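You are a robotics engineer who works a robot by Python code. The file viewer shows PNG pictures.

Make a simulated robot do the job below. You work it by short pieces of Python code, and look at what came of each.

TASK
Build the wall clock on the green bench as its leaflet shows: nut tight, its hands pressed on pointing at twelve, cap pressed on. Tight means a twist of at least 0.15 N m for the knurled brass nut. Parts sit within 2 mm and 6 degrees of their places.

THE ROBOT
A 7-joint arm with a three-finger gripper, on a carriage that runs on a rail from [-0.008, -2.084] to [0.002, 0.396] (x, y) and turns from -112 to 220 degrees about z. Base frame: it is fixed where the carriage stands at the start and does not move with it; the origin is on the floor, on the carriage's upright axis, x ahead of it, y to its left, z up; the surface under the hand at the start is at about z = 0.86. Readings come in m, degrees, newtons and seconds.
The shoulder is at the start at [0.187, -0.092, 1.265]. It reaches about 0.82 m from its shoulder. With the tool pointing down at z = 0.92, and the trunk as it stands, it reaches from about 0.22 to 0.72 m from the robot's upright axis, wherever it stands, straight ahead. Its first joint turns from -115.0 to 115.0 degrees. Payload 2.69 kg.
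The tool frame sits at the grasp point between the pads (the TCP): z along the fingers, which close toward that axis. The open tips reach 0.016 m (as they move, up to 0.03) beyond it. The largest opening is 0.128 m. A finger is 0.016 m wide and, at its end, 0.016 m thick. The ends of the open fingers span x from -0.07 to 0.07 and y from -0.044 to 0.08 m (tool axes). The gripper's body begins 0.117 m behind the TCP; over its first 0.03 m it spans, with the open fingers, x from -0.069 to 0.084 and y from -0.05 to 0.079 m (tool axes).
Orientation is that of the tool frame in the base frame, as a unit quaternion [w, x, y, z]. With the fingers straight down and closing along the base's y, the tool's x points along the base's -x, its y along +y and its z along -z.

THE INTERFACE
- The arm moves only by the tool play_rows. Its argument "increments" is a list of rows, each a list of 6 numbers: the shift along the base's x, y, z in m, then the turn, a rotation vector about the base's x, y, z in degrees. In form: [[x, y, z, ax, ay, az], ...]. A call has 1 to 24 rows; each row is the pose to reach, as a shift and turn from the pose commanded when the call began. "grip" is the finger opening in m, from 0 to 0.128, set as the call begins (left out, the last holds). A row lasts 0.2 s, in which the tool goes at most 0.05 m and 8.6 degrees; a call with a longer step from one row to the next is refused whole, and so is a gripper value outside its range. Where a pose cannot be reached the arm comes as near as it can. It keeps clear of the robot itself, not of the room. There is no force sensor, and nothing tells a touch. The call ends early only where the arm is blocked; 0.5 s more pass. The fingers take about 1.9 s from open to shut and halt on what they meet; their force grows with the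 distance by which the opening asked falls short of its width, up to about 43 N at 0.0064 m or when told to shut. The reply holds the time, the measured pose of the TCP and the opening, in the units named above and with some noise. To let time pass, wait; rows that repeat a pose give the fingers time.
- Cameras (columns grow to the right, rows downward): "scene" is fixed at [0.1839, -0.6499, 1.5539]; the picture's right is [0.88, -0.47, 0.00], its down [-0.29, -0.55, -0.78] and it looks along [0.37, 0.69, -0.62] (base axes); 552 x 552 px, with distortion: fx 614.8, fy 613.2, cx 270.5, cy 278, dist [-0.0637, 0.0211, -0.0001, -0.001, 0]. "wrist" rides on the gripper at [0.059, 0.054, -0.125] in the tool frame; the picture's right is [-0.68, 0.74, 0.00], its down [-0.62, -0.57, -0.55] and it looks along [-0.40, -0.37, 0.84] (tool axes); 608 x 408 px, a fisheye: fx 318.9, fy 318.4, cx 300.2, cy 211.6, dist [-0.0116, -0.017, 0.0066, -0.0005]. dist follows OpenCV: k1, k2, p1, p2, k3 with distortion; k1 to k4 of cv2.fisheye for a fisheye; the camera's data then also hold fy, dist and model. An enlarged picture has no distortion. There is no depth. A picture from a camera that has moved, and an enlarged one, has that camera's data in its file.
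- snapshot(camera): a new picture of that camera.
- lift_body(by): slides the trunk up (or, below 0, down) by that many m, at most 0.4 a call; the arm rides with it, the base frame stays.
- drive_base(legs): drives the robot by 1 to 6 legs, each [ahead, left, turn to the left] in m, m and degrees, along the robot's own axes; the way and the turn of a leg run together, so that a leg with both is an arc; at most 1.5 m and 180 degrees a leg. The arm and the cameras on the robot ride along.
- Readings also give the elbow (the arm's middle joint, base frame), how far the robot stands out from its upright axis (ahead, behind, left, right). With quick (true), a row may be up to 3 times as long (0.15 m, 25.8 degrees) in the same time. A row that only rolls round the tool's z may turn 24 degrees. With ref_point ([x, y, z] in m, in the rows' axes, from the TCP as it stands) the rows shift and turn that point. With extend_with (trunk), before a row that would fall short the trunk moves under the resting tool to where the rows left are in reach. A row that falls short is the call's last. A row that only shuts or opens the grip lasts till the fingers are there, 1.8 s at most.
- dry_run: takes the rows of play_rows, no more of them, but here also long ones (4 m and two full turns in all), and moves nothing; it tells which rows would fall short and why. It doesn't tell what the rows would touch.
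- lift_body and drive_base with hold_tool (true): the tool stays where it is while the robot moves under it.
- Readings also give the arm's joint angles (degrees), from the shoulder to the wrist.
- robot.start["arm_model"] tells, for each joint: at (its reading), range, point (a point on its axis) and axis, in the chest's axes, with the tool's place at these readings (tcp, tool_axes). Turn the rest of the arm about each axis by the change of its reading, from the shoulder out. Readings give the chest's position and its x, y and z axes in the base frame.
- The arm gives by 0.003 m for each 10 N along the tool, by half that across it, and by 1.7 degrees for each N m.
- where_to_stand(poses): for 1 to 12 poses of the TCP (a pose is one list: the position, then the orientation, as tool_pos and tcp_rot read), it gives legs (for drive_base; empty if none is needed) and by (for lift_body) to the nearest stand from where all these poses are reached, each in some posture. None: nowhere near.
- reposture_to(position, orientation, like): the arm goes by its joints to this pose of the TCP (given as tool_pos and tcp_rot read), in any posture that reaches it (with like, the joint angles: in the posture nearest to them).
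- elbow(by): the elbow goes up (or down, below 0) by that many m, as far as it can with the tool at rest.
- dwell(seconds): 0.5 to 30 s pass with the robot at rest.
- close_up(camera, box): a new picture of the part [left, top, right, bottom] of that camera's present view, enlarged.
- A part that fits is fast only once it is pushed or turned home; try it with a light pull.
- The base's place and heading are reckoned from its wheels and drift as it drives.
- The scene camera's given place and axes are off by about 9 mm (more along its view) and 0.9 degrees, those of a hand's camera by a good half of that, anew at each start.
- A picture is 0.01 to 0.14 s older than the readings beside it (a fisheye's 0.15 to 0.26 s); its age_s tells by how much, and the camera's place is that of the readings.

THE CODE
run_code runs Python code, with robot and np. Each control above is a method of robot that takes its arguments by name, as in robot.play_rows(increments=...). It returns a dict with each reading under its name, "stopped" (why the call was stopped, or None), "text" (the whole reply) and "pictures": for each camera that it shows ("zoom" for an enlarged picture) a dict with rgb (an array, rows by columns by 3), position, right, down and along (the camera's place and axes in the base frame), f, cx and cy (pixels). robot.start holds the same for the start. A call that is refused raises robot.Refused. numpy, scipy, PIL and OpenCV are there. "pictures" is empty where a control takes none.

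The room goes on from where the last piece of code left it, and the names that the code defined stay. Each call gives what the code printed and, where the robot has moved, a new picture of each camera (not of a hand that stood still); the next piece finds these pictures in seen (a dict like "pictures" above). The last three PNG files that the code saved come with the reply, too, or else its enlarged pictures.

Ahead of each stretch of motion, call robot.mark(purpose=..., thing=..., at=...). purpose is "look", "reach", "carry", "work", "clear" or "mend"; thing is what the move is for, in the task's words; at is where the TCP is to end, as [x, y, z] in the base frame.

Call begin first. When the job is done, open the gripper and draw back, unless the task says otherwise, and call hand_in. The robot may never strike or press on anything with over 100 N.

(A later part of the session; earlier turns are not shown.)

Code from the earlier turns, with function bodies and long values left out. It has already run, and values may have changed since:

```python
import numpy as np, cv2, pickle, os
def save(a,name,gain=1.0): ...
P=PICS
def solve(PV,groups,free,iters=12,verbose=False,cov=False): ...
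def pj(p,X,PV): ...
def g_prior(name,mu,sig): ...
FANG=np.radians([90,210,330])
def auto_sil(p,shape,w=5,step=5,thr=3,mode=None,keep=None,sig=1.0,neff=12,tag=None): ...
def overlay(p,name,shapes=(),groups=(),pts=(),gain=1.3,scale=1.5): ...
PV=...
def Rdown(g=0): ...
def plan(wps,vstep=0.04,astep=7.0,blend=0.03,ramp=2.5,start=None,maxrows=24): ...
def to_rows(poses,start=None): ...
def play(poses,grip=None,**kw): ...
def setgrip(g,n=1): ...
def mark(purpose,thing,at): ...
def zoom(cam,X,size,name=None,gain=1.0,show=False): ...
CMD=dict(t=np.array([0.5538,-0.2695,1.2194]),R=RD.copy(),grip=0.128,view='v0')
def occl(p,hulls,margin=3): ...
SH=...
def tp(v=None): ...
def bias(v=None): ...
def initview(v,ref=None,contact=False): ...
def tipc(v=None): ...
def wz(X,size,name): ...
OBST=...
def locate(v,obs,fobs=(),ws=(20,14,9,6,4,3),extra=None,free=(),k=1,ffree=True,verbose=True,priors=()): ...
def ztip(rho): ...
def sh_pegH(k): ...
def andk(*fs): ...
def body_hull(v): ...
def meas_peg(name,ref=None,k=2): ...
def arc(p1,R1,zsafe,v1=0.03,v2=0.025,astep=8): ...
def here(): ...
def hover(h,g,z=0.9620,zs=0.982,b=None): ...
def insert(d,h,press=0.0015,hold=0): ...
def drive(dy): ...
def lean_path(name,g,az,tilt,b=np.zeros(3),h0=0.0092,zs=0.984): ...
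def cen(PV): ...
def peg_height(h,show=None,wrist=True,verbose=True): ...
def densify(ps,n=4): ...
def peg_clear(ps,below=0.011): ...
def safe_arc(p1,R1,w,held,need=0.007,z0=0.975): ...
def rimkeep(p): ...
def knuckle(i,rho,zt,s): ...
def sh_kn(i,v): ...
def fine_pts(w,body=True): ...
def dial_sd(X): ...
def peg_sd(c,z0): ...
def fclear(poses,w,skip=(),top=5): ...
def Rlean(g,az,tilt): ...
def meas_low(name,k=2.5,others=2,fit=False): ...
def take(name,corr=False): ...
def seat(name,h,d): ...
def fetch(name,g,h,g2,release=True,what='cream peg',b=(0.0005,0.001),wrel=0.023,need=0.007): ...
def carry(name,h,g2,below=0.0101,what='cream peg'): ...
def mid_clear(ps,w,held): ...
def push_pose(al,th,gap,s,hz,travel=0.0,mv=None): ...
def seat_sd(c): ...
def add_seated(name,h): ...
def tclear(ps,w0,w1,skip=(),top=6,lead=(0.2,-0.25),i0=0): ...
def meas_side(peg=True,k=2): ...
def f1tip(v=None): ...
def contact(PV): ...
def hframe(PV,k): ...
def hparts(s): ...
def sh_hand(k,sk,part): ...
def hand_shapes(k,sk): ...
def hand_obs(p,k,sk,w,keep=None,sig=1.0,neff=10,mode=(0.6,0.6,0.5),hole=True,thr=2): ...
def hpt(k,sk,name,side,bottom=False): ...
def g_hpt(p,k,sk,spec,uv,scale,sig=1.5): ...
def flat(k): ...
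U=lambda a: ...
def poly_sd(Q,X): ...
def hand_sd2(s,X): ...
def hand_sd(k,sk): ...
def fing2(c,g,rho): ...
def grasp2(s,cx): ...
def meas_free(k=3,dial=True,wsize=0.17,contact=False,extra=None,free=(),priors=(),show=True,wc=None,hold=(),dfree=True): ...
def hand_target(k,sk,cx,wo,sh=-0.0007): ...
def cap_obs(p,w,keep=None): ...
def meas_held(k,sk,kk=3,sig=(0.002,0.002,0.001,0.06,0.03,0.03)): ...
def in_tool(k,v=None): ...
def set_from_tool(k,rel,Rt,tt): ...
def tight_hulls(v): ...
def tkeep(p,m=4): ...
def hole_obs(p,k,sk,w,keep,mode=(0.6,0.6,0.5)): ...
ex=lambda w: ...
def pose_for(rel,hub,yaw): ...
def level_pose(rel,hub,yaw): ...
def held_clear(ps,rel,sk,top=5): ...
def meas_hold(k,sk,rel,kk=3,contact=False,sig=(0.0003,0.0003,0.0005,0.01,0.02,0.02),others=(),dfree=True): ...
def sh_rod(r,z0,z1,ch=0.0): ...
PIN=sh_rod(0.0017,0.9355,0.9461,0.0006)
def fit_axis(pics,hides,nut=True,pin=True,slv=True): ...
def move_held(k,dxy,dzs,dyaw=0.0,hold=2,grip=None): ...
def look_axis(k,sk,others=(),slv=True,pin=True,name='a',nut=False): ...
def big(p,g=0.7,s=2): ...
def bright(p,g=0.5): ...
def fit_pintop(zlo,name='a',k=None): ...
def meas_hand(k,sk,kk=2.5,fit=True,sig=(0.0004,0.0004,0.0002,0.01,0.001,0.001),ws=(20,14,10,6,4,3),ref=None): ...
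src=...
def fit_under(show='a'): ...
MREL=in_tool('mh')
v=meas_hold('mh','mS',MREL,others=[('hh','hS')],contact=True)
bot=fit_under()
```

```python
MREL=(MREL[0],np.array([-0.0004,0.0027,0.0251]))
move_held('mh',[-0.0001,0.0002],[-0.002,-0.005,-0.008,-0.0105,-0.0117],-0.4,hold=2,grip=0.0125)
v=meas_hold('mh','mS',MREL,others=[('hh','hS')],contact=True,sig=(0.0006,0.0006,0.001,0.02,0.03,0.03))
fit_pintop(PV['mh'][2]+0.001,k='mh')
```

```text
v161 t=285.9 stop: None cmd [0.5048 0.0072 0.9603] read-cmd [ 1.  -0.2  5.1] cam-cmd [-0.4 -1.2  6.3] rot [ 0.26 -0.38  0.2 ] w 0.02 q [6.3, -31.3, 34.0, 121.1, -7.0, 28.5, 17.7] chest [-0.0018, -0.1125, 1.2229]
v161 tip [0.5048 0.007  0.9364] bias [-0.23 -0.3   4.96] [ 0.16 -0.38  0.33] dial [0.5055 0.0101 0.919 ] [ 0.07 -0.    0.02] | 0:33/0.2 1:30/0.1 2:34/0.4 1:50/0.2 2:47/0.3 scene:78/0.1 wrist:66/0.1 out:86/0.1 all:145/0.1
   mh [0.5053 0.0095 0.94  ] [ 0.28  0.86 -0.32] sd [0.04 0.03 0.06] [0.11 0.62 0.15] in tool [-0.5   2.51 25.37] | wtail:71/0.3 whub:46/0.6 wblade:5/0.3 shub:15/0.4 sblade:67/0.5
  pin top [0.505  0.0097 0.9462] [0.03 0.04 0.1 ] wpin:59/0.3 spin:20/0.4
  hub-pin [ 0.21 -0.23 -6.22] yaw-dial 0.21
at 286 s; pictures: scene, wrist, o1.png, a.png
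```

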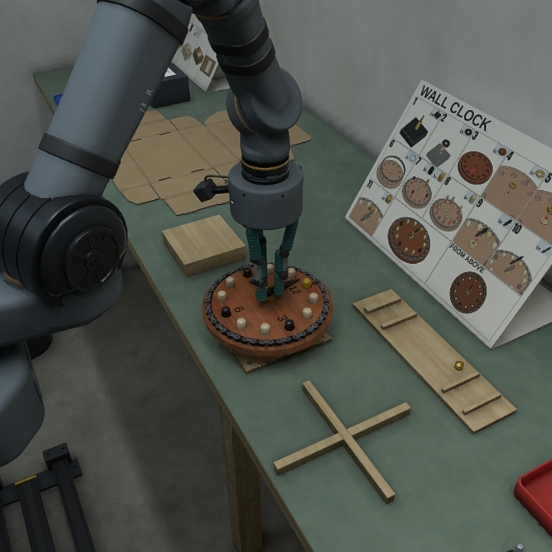

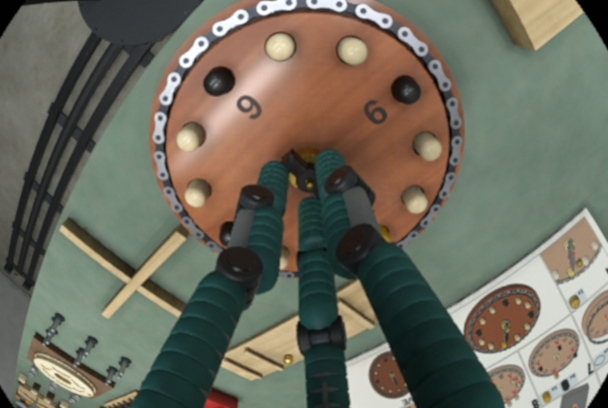

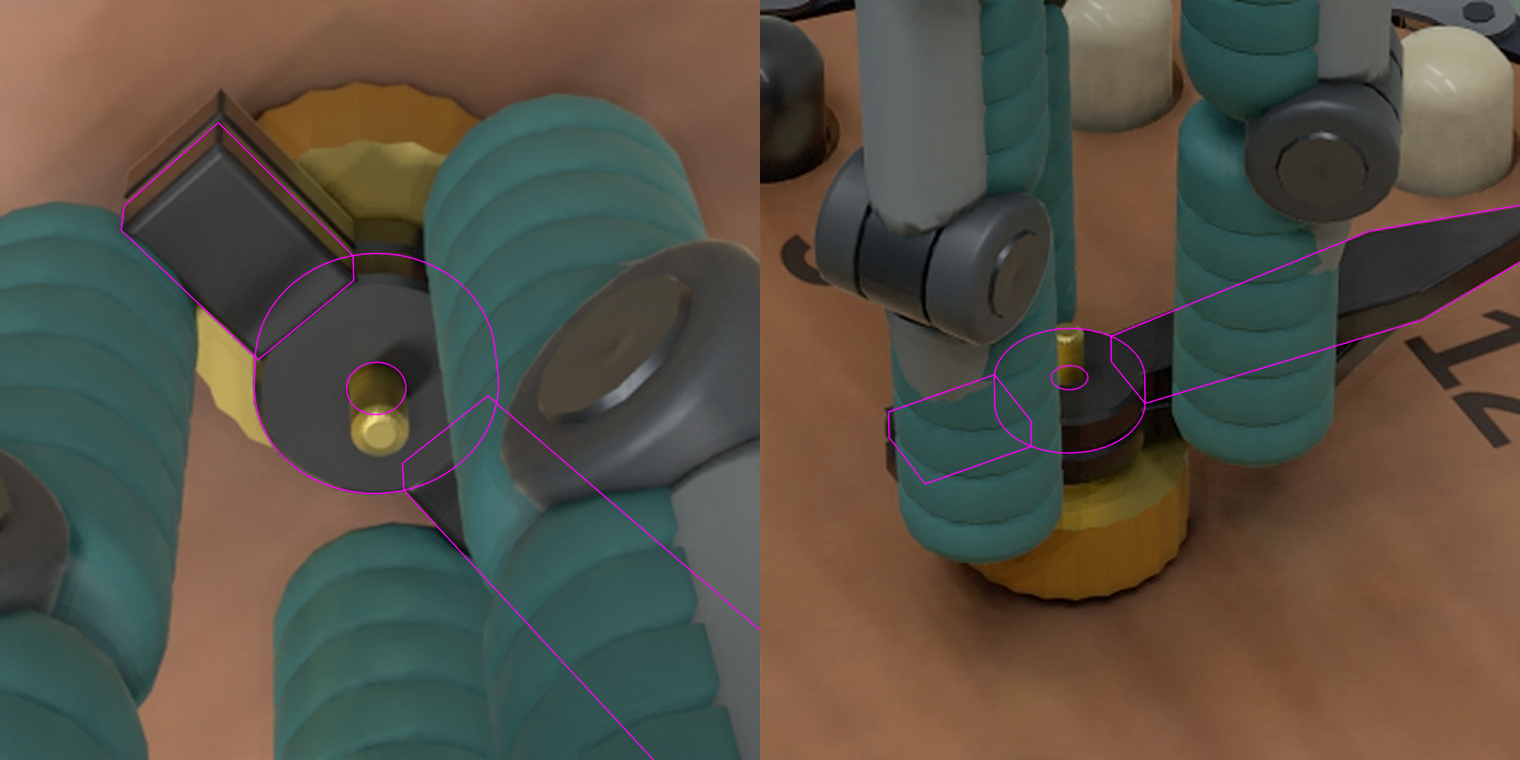

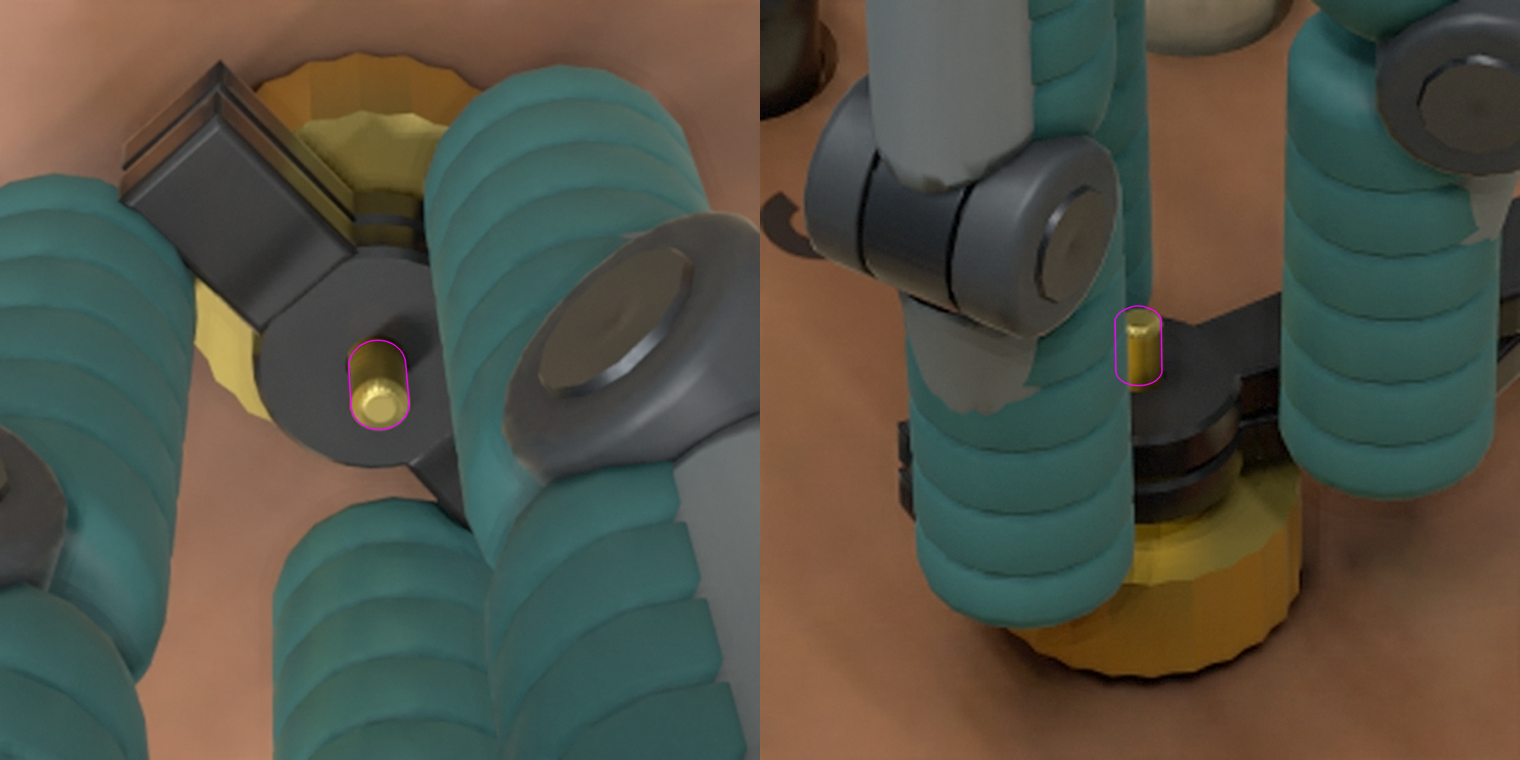

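```python
MREL=in_tool('mh'); zt=tp(v)[1][2]; print(zt)
mark('work','light pull on the minute hand',np.r_[CMD['t'][:2],zt+0.0025])
R=CMD['R'].copy(); xy=CMD['t'][:2].copy()
play([(np.r_[xy,zt-0.001],R),(np.r_[xy,zt+0.0014],R)]+[(np.r_[xy,zt+0.0025],R)]*3)
v=meas_hold('mh','mS',MREL,others=[('hh','hS')],contact=True,sig=(0.0005,0.0005,0.001,0.02,0.03,0.03),dfree=0.001)
fit_pintop(PV['mh'][2]+0.001,k='mh')
```

```text
0.9653091954224264
v162 t=287.0 stop: None cmd [0.5048 0.0072 0.9678] read-cmd [ 1.1 -0.2 -2.3] cam-cmd [-0.2 -1.  -2.6] rot [ 0.09 -0.27  0.2 ] w 0.02 q [6.2, -31.3, 33.8, 121.2, -7.2, 28.9, 17.7] chest [0.0003, -0.1134, 1.2233]
v162 tip [0.5048 0.0071 0.9365] bias [-0.12 -0.18 -2.48] [ 0.   -0.12  0.31] dial [0.5056 0.0102 0.919 ] [ 0.06 -0.    0.01] | 0:33/0.3 1:30/0.3 2:35/0.5 1:52/0.3 2:47/0.3 scene:78/0.1 wrist:66/0.1 out:86/0.1 all:145/0.1
   mh [0.5053 0.0096 0.94  ] [ 0.23  1.5  -0.17] sd [0.04 0.03 0.06] [0.11 0.6  0.16] in tool [-0.56  2.5  25.38] | wtail:72/0.3 whub:46/0.6 wblade:4/0.8 shub:16/0.3 sblade:74/0.6 whole0:5/2.3
  pin top [0.505  0.0099 0.9463] [0.03 0.04 0.1 ] wpin:60/0.2 spin:19/0.6
  hub-pin [ 0.33 -0.32 -6.35] yaw-dial 0.17
at 287 s; pictures: scene, wrist, o1.png, a.png
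```

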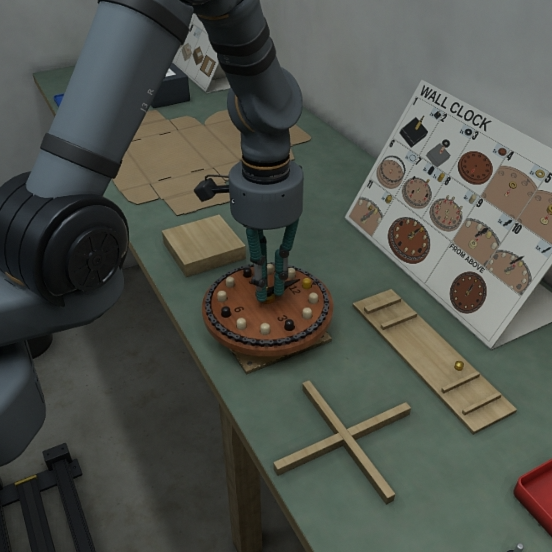

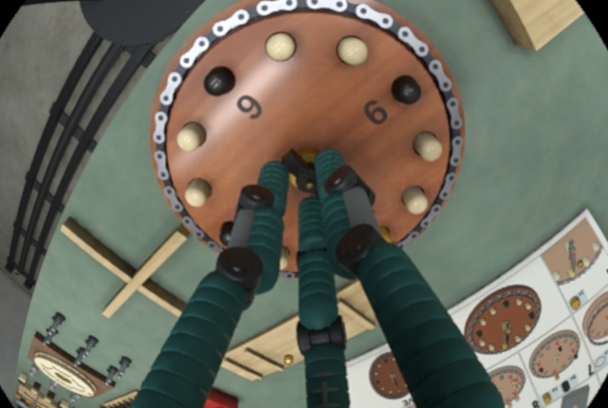

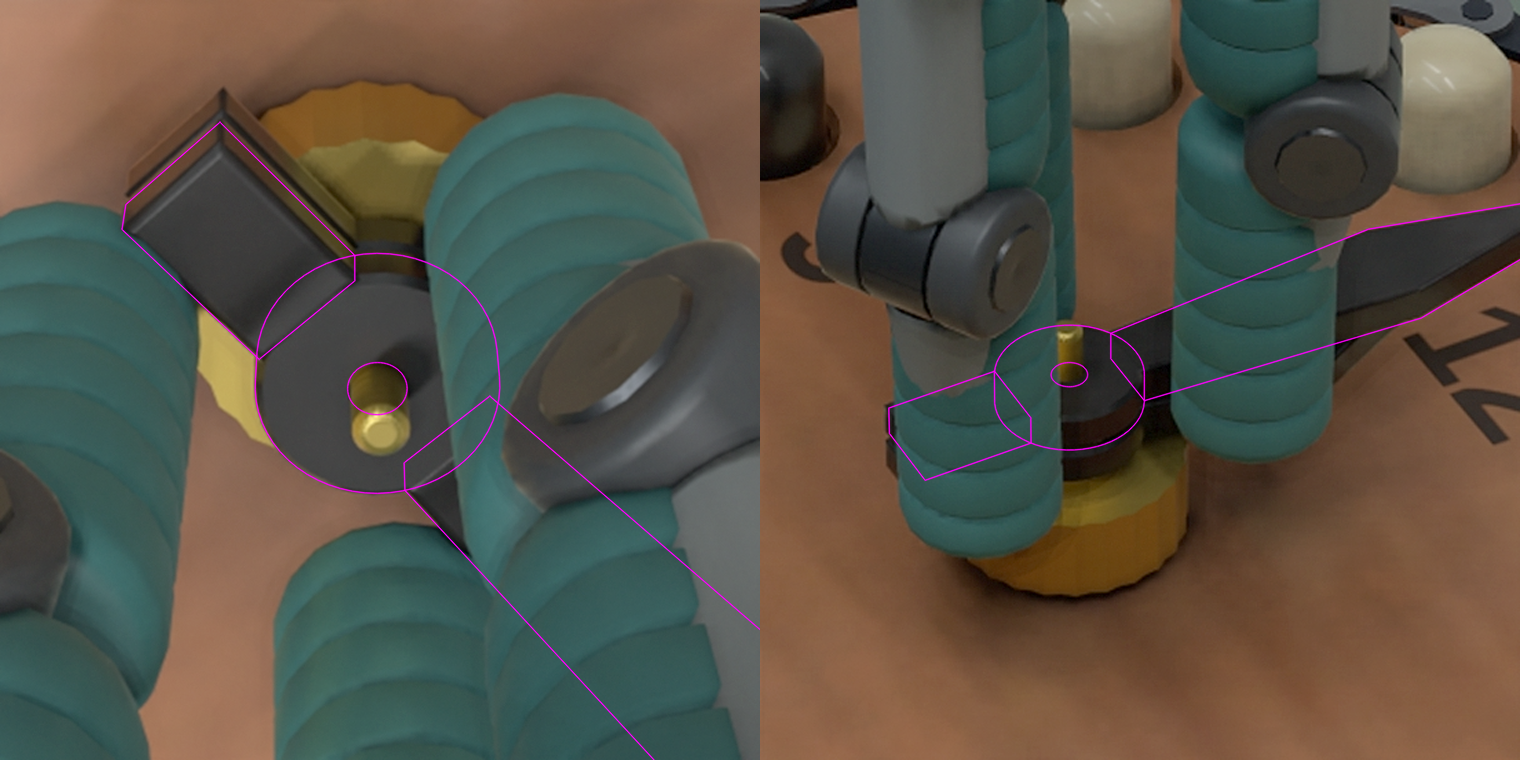

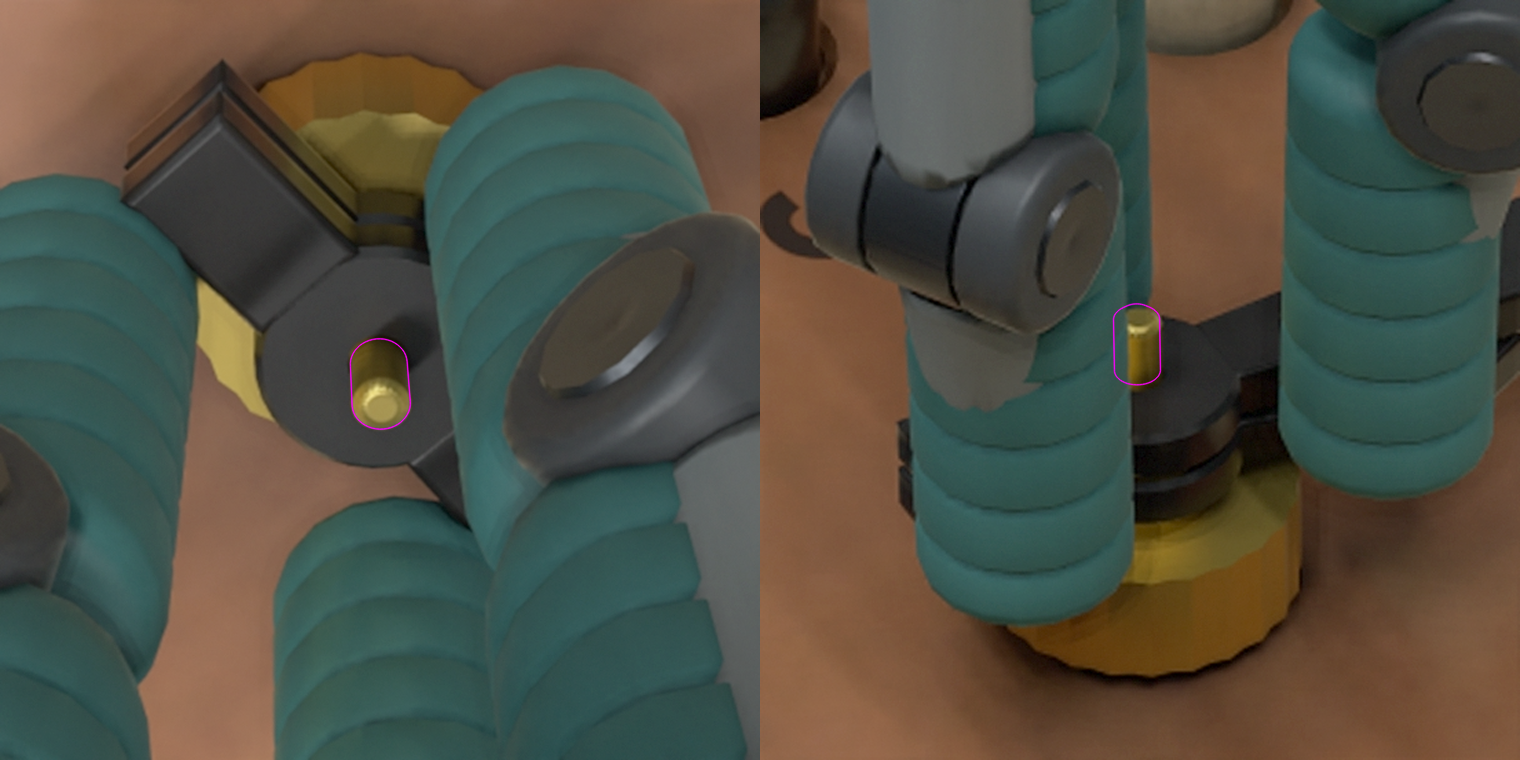

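```python
PV['mh'][4:]=0; PV['ax']=0.5*(PV['pt'][:2]+PV['mh'][:2]); OBST['mh']=hand_sd('mh','mS')
mark('clear','minute hand',np.r_[CMD['t'][:2],0.99]); setgrip(0.026)
tT=np.r_[PV['cap'][:2]+[-0.0008,0.0],0.8775+ztip(0.019)]; R1=Rdown(0); p0=CMD['t'].copy()
ps=plan([(np.r_[p0[:2],0.992],None,0.025),(np.r_[tT[:2]+[-0.002,0],0.96],R1,0.045),(tT,R1,0.02)],blend=[0.012,0.035],ramp=2)
c=tclear(ps,0.026,0.026,i0=4); dr=robot.dry_run(increments=to_rows(ps))['text']; print(len(ps),c,dr); assert dr.startswith('every') and c[0][1]>2
print(fclear([(np.r_[PV['cap'][:2],0.868+ztip(0.021)],R1)],0.026),fclear([(np.r_[PV['cap'][:2],0.868+ztip(0.019)],R1)],0.022))
mark('reach','cap',np.r_[PV['cap'][:2],0.898])
play(ps+[ps[-1]]*2)
src='''
def meas_cap(kk=2.5,ref=None,ws=(20,14,10,6,4,3),sig=(0.0004,0.0004,0.0003)):
    v=CMD['view']; initview(v,ref); tc=tipc(v)
    sf=zoom('scene',tc+[0,0,0.003],0.085,v+'_sf'); wf=wz(tc+[0,0,-0.002],0.06,'wf')
    ex=lambda w:[cap_obs(wf,w,tkeep(wf,max(4,w/2))),cap_obs(sf,min(w,6),tkeep(sf,max(4,w/2)))]
    G=locate(v,{},[v+'_wf',v+'_sf'],extra=ex,k=kk,free=['cap'],priors=[g_prior('cap',PV['cap'].copy(),sig)],verbose=False,ws=ws)
    b=bias(v); print(v,'tip',tipc(v),'bias',(b[0]*1000).round(2),b[1].round(2),'cap',PV['cap'],'|',' '.join('%s:%d/%.1f'%(g['tag'][-1],len(g['pts']),np.median(abs(g['f'](PV)))) for g in G))
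    save(np.hstack([overlay(wf,None,[SH['cap']],G,gain=1.2,scale=1.25),overlay(sf,None,[SH['cap']],G,gain=1.5,scale=760/552)[:760,:760]]),'o1'); return v
'''
open('lib9.py','a').write(src); exec(src)
v=meas_cap(kk=3)
pz=zoom('scene',np.r_[PV['ax']+[0.02,0],0.934],0.10,v+'_hh'); save(overlay(bright(pz,0.7),None,hand_shapes('hh','hS')[:3]+hand_shapes('mh','mS')[:3],gain=1.1,scale=1.6),'a')
```

```text
v163 t=288.1 stop: None cmd [0.5048 0.0072 0.9678] read-cmd [-0.7 -0.6 -0.5] cam-cmd [-0.1 -0.8 -0.1] rot [ 0.13 -0.29  0.17] w 0.0254 q [6.2, -31.3, 33.6, 121.1, -7.3, 29.3, 17.6] chest [0.0001, -0.1135, 1.2234]
12 [('cap', 5.8, 10.75), ('railA', 6.4, 11.75), ('shaft', 7.3, 1.0), ('mh', 9.7, 1.0), ('tray', 10.6, 11.75), ('hh', 13.0, 1.0)] every row is in reach
[('tray', 1.3, 0), ('railA', 4.3, 0), ('cap', 6.6, 0), ('table', 8.4, 0), ('railB', 49.3, 0)] [('tray', 1.3, 0), ('cap', 4.6, 0), ('railA', 5.3, 0), ('table', 8.4, 0), ('railB', 50.3, 0)]
v164 t=291.1 stop: None cmd [ 0.713  -0.2112  0.9069] read-cmd [ 0.   1.1 -0.4] cam-cmd [ 0.7 -0.9  0.8] rot [-0.06 -0.01  0.34] w 0.0254 q [13.5, -6.4, 73.6, 45.9, -19.8, 71.4, -27.2] chest [0.0, -0.1135, 1.2234]
v164 tip [ 0.7132 -0.2115  0.8766] bias [ 0.29 -0.23 -0.88] [-0.1   0.06  0.38] cap [ 0.7133 -0.2115  0.8797] | 0:39/0.3 1:41/0.3 2:52/0.3 0:24/0.1 1:39/0.2 2:49/0.2 wcap:111/0.5 scap:17/0.6
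at 291 s; pictures: scene, wrist, o1.png, a.png
```

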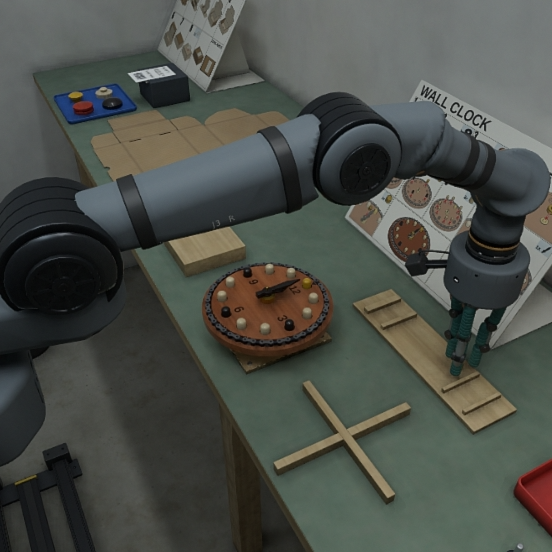

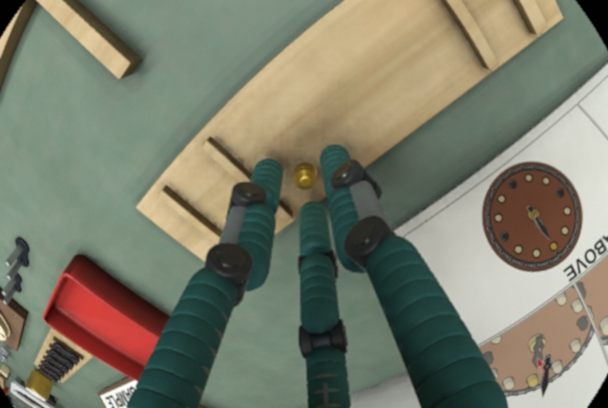

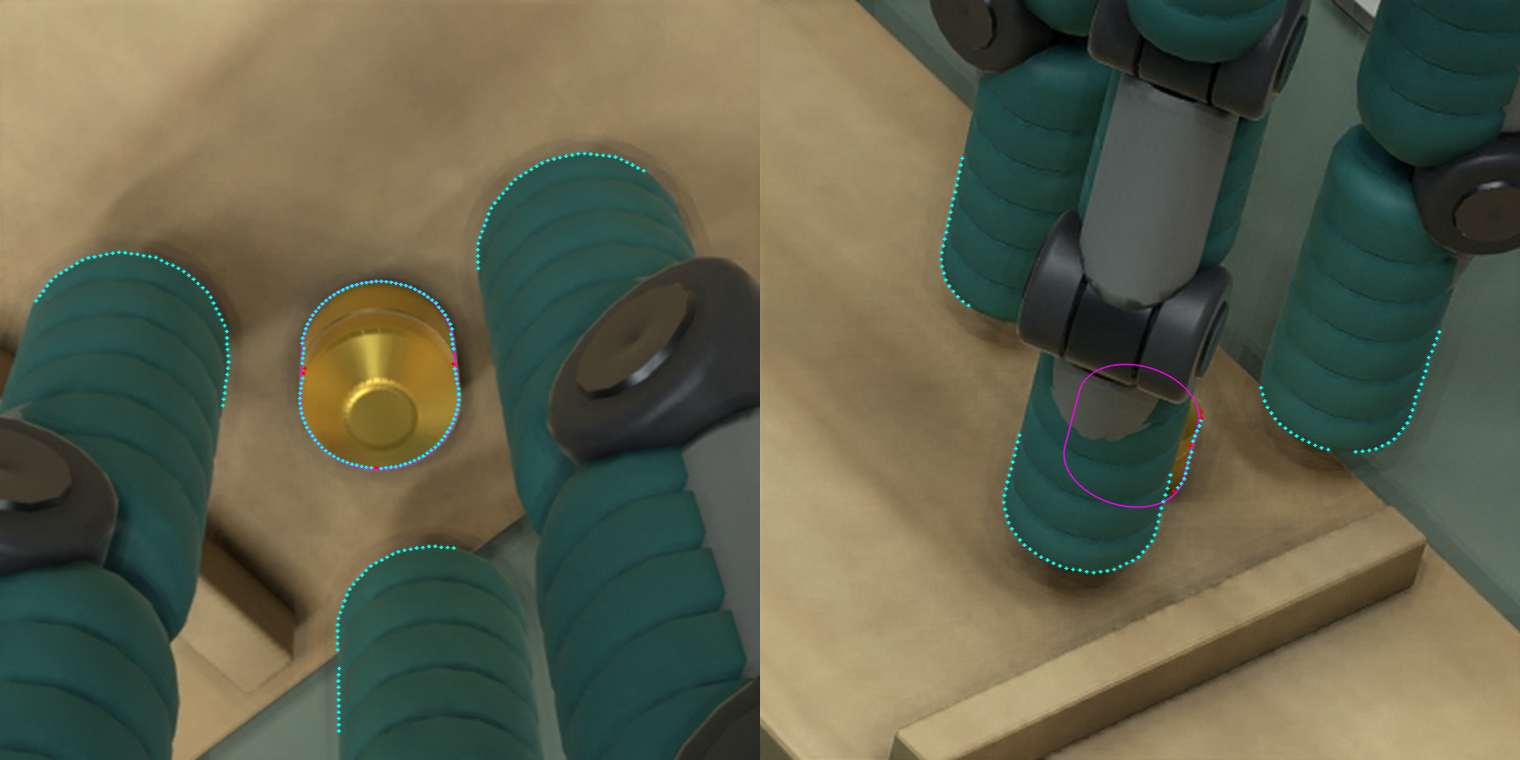

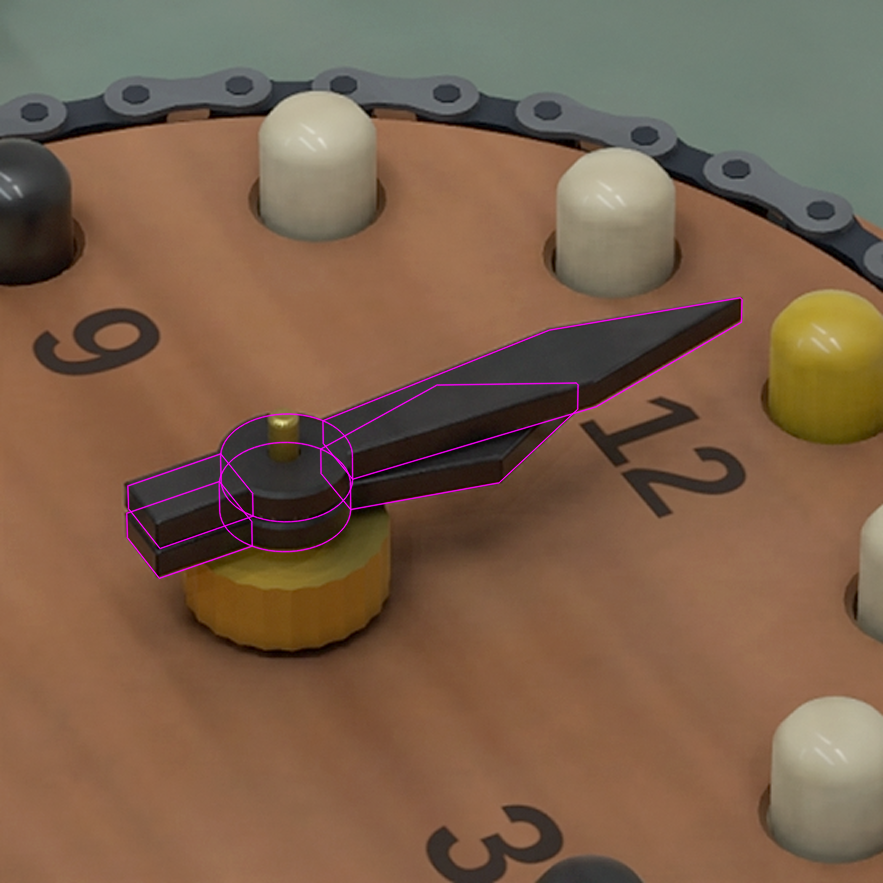

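```python
import glob, os
fs=sorted(glob.glob('lib*.py'))+sorted(glob.glob('/tmp/lib*.py'))+sorted(glob.glob(os.path.expanduser('~/lib*.py')))
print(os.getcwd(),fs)
import ast
want=['plan','play','go','setgrip','here','move_held','meas_cap','cap_obs','meas_free','fit_pintop','hand_obs','solve','tkeep','zoom','sh_cap','hand_shapes','auto_sil','overlay','g_prior','occl','andk','mark']
found={}
for f in fs:
    s=open(f).read()
    for n in ast.parse(s).body:
        if isinstance(n,ast.FunctionDef) and n.name in want:
            found[n.name]=(f,ast.get_source_segment(s,n))
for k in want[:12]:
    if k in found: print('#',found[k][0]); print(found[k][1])
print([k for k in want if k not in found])
```

```text
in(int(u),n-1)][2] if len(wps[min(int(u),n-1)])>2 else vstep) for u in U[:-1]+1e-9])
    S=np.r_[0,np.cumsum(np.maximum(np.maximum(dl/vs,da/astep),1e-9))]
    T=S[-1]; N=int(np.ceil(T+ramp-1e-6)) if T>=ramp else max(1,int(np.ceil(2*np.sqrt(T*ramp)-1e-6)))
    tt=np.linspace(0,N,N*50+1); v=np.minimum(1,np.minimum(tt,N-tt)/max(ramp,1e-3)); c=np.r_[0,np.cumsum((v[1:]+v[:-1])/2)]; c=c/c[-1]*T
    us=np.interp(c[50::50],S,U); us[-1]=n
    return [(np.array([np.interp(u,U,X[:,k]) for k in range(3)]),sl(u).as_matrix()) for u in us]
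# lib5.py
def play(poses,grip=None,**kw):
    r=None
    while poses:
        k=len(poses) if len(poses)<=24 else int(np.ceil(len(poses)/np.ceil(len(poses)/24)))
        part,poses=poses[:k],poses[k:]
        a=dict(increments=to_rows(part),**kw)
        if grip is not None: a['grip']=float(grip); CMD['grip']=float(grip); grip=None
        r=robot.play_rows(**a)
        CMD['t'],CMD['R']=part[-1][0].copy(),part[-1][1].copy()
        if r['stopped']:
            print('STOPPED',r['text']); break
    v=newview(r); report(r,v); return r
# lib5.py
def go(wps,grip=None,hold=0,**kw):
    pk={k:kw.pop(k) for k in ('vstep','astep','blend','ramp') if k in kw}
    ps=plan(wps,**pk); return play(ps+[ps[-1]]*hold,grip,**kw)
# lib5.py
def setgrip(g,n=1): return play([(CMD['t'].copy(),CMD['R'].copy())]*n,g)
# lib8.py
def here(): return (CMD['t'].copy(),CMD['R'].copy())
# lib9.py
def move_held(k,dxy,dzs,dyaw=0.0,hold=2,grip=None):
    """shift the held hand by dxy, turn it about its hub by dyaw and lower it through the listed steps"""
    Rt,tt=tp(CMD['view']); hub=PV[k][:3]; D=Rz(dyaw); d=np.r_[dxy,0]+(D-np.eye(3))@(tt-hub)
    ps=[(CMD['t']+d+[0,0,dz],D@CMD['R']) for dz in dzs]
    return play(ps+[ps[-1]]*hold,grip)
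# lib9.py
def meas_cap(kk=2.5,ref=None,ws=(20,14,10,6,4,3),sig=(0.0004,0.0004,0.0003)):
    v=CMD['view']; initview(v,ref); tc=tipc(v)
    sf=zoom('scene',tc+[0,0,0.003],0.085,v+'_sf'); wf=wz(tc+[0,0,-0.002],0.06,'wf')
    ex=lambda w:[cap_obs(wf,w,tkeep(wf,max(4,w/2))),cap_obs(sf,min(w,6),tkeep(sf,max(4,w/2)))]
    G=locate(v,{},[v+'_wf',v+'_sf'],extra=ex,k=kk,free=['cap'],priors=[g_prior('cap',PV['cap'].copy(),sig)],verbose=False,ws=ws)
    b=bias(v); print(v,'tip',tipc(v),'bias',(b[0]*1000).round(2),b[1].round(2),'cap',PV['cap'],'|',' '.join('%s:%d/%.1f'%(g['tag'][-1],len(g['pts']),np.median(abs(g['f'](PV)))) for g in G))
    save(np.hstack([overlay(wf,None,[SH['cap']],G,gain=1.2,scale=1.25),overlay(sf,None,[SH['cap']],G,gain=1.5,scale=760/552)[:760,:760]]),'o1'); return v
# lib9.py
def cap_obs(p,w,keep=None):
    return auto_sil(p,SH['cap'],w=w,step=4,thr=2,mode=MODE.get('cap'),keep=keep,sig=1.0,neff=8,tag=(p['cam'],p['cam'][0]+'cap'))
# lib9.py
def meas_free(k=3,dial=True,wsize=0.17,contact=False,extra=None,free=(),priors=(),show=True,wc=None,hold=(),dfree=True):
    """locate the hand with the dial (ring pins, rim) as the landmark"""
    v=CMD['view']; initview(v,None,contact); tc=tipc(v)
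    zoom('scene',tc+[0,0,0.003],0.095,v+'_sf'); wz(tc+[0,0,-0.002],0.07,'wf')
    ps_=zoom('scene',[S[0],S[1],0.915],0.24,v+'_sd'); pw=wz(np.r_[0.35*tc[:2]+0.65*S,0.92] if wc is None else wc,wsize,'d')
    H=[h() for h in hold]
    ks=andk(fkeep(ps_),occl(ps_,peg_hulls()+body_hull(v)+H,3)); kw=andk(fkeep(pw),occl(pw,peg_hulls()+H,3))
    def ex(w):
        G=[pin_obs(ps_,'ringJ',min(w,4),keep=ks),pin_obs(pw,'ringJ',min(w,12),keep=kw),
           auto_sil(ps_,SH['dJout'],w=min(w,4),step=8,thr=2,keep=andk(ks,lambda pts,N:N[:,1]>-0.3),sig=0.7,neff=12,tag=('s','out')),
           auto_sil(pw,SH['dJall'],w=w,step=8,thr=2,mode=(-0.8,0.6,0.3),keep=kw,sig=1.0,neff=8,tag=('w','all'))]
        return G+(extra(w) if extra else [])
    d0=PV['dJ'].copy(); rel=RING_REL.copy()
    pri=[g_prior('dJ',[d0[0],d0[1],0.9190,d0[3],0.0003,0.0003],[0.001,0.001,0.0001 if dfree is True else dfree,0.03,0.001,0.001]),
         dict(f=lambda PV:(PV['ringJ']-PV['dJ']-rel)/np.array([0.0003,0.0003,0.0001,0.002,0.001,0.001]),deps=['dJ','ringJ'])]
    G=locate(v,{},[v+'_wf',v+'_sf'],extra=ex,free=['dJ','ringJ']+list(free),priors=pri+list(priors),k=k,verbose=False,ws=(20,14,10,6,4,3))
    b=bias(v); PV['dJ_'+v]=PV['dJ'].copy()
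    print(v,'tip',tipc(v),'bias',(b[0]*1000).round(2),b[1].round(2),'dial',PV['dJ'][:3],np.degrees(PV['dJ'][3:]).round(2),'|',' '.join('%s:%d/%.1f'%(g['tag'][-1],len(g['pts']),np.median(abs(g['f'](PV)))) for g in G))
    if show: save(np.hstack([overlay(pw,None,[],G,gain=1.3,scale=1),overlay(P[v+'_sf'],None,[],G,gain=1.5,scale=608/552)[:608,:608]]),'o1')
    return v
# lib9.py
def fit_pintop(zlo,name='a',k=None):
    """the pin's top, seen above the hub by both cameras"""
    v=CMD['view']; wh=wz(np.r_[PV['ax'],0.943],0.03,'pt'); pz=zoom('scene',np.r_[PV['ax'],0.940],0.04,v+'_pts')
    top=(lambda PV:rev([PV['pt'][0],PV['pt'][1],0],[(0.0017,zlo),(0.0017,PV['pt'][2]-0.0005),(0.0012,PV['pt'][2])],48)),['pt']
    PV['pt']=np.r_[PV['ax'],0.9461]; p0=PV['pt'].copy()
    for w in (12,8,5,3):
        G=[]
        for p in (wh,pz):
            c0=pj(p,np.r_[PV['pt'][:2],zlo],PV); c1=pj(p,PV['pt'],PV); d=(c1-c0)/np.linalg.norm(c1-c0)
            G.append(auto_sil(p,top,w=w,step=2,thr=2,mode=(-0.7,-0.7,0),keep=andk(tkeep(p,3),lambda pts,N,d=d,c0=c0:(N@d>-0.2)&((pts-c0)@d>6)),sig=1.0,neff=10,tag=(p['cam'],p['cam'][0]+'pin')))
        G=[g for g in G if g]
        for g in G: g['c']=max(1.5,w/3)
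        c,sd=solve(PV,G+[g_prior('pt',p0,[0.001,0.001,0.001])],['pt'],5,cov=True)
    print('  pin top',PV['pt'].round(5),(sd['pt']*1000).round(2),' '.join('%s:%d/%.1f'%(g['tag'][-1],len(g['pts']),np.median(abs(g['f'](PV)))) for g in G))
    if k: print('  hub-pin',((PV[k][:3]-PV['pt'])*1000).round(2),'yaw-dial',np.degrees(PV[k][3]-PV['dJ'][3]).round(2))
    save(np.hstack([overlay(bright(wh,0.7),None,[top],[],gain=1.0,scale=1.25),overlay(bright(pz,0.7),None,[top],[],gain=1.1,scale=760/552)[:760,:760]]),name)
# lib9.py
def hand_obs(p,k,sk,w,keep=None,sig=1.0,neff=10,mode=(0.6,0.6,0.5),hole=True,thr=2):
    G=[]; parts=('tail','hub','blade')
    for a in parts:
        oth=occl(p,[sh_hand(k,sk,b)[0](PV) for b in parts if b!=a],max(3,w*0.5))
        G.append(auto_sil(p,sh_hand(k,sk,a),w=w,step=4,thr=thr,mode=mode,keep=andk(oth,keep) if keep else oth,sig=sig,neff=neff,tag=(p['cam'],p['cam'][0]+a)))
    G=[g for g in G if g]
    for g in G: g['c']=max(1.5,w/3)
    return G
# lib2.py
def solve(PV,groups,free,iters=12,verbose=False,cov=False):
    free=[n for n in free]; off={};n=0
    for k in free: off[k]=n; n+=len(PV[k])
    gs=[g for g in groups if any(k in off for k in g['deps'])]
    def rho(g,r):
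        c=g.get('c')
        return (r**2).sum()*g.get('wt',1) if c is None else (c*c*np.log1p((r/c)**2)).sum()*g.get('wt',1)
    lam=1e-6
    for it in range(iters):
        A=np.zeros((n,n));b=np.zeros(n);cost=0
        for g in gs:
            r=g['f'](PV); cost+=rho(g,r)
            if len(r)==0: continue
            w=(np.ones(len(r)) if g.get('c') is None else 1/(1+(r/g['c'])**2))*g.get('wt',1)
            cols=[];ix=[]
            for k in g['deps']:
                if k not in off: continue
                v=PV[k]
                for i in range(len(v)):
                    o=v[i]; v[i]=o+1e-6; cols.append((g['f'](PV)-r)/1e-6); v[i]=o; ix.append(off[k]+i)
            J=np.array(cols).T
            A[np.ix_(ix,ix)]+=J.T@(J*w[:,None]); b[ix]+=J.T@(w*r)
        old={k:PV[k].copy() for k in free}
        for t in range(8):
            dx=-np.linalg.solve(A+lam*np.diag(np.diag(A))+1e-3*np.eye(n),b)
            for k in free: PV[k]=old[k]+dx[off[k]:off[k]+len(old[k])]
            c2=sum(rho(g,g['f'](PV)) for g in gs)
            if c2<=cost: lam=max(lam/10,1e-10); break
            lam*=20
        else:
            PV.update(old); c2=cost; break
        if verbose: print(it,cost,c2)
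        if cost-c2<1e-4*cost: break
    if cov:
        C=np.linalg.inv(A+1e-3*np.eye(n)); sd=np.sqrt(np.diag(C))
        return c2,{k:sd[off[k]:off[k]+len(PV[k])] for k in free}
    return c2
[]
at 291 s; pictures: none, as the robot has not moved
```

```python
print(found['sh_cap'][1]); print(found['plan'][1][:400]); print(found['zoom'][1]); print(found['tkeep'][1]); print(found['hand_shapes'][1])
print(PV['capS'], tipc(), bias())
v=CMD['view']
a=P[v+'_wf']['rgb']; b=P[v+'_sf']['rgb']
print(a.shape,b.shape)
import cv2
save(np.hstack([cv2.resize(a,None,fx=552/a.shape[0],fy=552/a.shape[0]),b]),'now')
```

```text
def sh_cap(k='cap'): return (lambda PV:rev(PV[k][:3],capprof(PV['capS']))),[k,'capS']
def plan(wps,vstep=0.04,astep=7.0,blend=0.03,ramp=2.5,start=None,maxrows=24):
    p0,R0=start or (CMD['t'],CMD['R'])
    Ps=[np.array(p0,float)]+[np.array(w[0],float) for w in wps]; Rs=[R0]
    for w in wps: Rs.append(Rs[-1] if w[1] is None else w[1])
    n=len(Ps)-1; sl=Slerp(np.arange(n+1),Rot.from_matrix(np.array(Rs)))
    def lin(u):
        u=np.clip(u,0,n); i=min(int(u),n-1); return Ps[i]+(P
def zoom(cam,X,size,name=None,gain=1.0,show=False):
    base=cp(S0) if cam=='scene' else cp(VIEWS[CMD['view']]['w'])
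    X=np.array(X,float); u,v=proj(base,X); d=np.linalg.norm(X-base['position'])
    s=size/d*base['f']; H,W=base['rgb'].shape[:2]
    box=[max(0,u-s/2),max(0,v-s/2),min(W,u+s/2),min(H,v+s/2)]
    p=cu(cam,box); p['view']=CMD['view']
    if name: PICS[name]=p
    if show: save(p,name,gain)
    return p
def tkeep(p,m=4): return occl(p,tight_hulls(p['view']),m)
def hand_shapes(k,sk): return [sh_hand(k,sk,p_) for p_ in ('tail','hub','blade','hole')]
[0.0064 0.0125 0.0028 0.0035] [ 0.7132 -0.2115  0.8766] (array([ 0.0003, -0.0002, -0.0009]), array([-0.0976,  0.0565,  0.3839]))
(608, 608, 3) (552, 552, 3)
at 291 s; pictures: now.png
```

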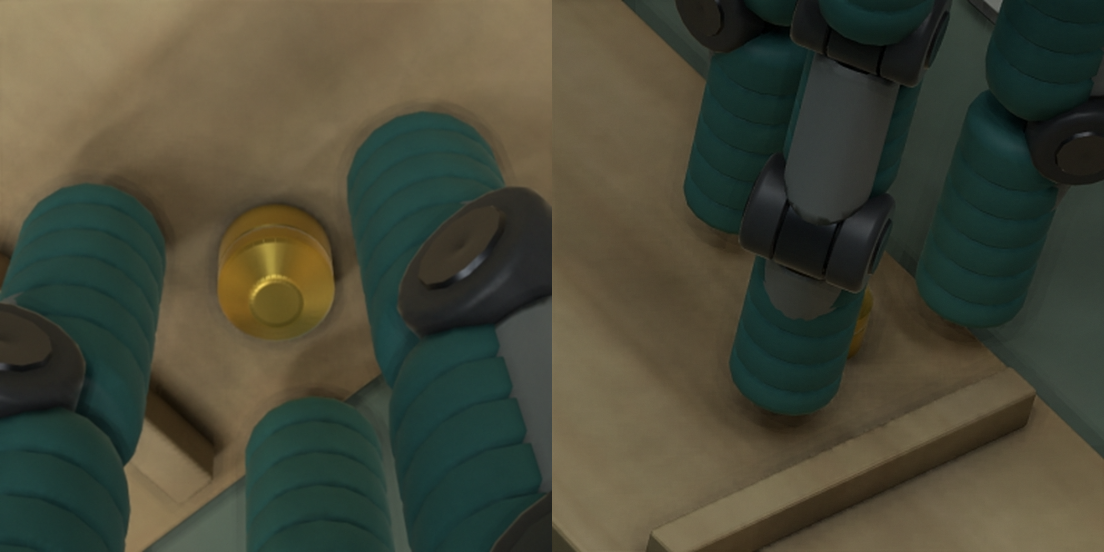

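```python
want=['tight_hulls','capprof','finger_hulls','finger_pts','sh_finger','fprof','fclear']
names=[]
for f in fs:
    s=open(f).read()
    for n in ast.parse(s).body:
        if isinstance(n,ast.FunctionDef):
            names.append(n.name)
            found[n.name]=(f,ast.get_source_segment(s,n))
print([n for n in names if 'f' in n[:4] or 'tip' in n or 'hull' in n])
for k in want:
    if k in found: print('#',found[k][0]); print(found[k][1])
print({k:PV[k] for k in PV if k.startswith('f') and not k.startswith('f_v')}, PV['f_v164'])
```

```text
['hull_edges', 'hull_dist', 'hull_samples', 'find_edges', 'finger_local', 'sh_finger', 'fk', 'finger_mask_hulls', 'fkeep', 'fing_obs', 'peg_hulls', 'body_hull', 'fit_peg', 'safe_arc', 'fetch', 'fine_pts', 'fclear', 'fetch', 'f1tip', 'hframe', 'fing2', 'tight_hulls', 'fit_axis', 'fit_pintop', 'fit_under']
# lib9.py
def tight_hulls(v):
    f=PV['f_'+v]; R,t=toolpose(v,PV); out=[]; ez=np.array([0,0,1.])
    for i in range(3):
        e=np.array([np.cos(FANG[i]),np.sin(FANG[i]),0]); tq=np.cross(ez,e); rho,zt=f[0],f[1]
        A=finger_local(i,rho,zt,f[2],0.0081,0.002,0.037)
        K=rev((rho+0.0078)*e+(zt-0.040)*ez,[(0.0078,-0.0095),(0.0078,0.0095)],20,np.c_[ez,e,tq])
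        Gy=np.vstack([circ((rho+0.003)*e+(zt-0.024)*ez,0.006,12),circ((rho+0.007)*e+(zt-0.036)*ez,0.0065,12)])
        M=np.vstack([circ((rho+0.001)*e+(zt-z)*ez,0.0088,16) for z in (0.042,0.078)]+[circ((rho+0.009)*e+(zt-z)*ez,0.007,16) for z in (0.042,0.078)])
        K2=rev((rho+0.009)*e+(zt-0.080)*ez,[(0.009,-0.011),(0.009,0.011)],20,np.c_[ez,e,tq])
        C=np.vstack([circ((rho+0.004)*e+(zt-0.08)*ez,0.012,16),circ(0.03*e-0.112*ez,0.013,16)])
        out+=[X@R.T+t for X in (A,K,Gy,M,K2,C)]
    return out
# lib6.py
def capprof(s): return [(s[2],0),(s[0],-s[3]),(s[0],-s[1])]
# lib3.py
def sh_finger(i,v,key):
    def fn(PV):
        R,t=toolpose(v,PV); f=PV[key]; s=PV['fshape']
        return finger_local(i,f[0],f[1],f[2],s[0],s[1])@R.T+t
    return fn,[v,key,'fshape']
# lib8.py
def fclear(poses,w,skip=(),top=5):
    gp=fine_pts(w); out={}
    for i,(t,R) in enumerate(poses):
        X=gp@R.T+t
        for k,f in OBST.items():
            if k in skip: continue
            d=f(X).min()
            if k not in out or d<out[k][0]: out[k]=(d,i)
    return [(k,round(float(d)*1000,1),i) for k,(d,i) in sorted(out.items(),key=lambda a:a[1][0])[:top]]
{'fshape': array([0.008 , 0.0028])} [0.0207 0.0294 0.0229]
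at 291 s; pictures: none, as the robot has not moved
```

```python
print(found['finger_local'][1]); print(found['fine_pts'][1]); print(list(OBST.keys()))
for dz in (-0.008,-0.009):
    print(dz, fclear([(CMD['t']+[0,0,dz],CMD['R'])],0.026), fclear([(CMD['t']+[0,0,dz],CMD['R'])],0.013,skip=('cap',)))
print(ztip(0.0207),ztip(0.0144))
```

```text
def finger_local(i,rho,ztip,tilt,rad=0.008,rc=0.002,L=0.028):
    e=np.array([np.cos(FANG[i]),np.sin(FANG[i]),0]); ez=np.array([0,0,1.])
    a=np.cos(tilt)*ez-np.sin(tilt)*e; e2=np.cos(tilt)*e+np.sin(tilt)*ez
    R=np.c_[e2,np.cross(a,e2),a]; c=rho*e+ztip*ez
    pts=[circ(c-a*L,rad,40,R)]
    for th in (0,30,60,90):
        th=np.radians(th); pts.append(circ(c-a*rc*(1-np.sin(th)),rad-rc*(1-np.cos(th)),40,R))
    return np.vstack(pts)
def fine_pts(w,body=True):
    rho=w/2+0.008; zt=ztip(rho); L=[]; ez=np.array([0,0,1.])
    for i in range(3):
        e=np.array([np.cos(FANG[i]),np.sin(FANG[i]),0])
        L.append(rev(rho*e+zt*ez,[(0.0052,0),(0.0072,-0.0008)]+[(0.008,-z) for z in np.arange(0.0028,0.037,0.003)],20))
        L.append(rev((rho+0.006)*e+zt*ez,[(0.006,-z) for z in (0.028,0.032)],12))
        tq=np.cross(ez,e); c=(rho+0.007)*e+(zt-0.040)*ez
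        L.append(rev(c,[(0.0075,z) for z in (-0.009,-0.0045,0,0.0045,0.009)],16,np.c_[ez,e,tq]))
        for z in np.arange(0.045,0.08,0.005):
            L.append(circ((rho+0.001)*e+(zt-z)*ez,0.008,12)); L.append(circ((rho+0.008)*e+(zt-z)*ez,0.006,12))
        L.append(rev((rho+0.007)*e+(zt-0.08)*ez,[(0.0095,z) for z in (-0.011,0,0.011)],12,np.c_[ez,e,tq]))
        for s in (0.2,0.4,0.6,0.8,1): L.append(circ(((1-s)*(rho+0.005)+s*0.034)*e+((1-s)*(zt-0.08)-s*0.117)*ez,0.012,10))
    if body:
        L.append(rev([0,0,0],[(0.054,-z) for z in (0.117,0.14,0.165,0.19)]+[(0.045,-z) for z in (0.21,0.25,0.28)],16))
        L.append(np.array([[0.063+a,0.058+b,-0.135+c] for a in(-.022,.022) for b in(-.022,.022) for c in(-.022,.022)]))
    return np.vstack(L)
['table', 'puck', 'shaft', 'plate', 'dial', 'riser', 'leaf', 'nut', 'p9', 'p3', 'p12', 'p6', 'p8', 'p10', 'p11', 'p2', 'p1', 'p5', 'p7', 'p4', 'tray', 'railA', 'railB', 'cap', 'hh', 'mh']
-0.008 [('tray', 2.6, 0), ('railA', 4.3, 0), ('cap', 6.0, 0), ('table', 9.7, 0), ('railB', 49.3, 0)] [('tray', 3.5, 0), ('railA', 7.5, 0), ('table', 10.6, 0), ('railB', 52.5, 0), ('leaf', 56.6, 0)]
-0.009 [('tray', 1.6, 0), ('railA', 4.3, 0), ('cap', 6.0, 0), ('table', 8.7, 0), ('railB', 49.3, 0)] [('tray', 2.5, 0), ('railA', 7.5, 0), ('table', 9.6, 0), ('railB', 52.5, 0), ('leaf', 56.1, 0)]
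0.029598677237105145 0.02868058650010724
at 291 s; pictures: none, as the robot has not moved
```

```python
t1=CMD['t']+[0.0001,0,-0.0088]
mark('reach','cap',t1)
ps=[(CMD['t']+(t1-CMD['t'])*s,CMD['R']) for s in (0.5,0.9,1.0)]
play(ps)
setgrip(0.0095,2)
print(CMD['last']['width'])
meas_cap()
print(np.degrees(FANG))
```

```text
v165 t=292.0 stop: None cmd [ 0.7131 -0.2112  0.8981] read-cmd [-0.4  0.9 -0.1] cam-cmd [-1.  -0.6 -0.8] rot [ 0.01 -0.02  0.35] w 0.0254 q [13.4, -6.3, 74.8, 45.4, -19.5, 70.5, -26.9] chest [0.0001, -0.1135, 1.2234]
v166 t=293.8 stop: None cmd [ 0.7131 -0.2112  0.8981] read-cmd [-0.3  0.9 -0.2] cam-cmd [-0.9 -0.5 -0.9] rot [ 0.01 -0.03  0.35] w 0.0128 q [13.4, -6.3, 74.9, 45.4, -19.5, 70.5, -26.9] chest [0.0001, -0.1135, 1.2234]
0.0128
v166 tip [ 0.7131 -0.2117  0.8678] bias [-0.04 -0.43 -2.08] [-0.   -0.09  0.23] cap [ 0.7131 -0.2115  0.8796] | 0:40/0.4 2:52/0.4 0:18/0.1 1:29/0.7 2:46/0.6 wcap:28/0.5
[ 90. 210. 330.]
at 294 s; pictures: scene, wrist, o1.png
```

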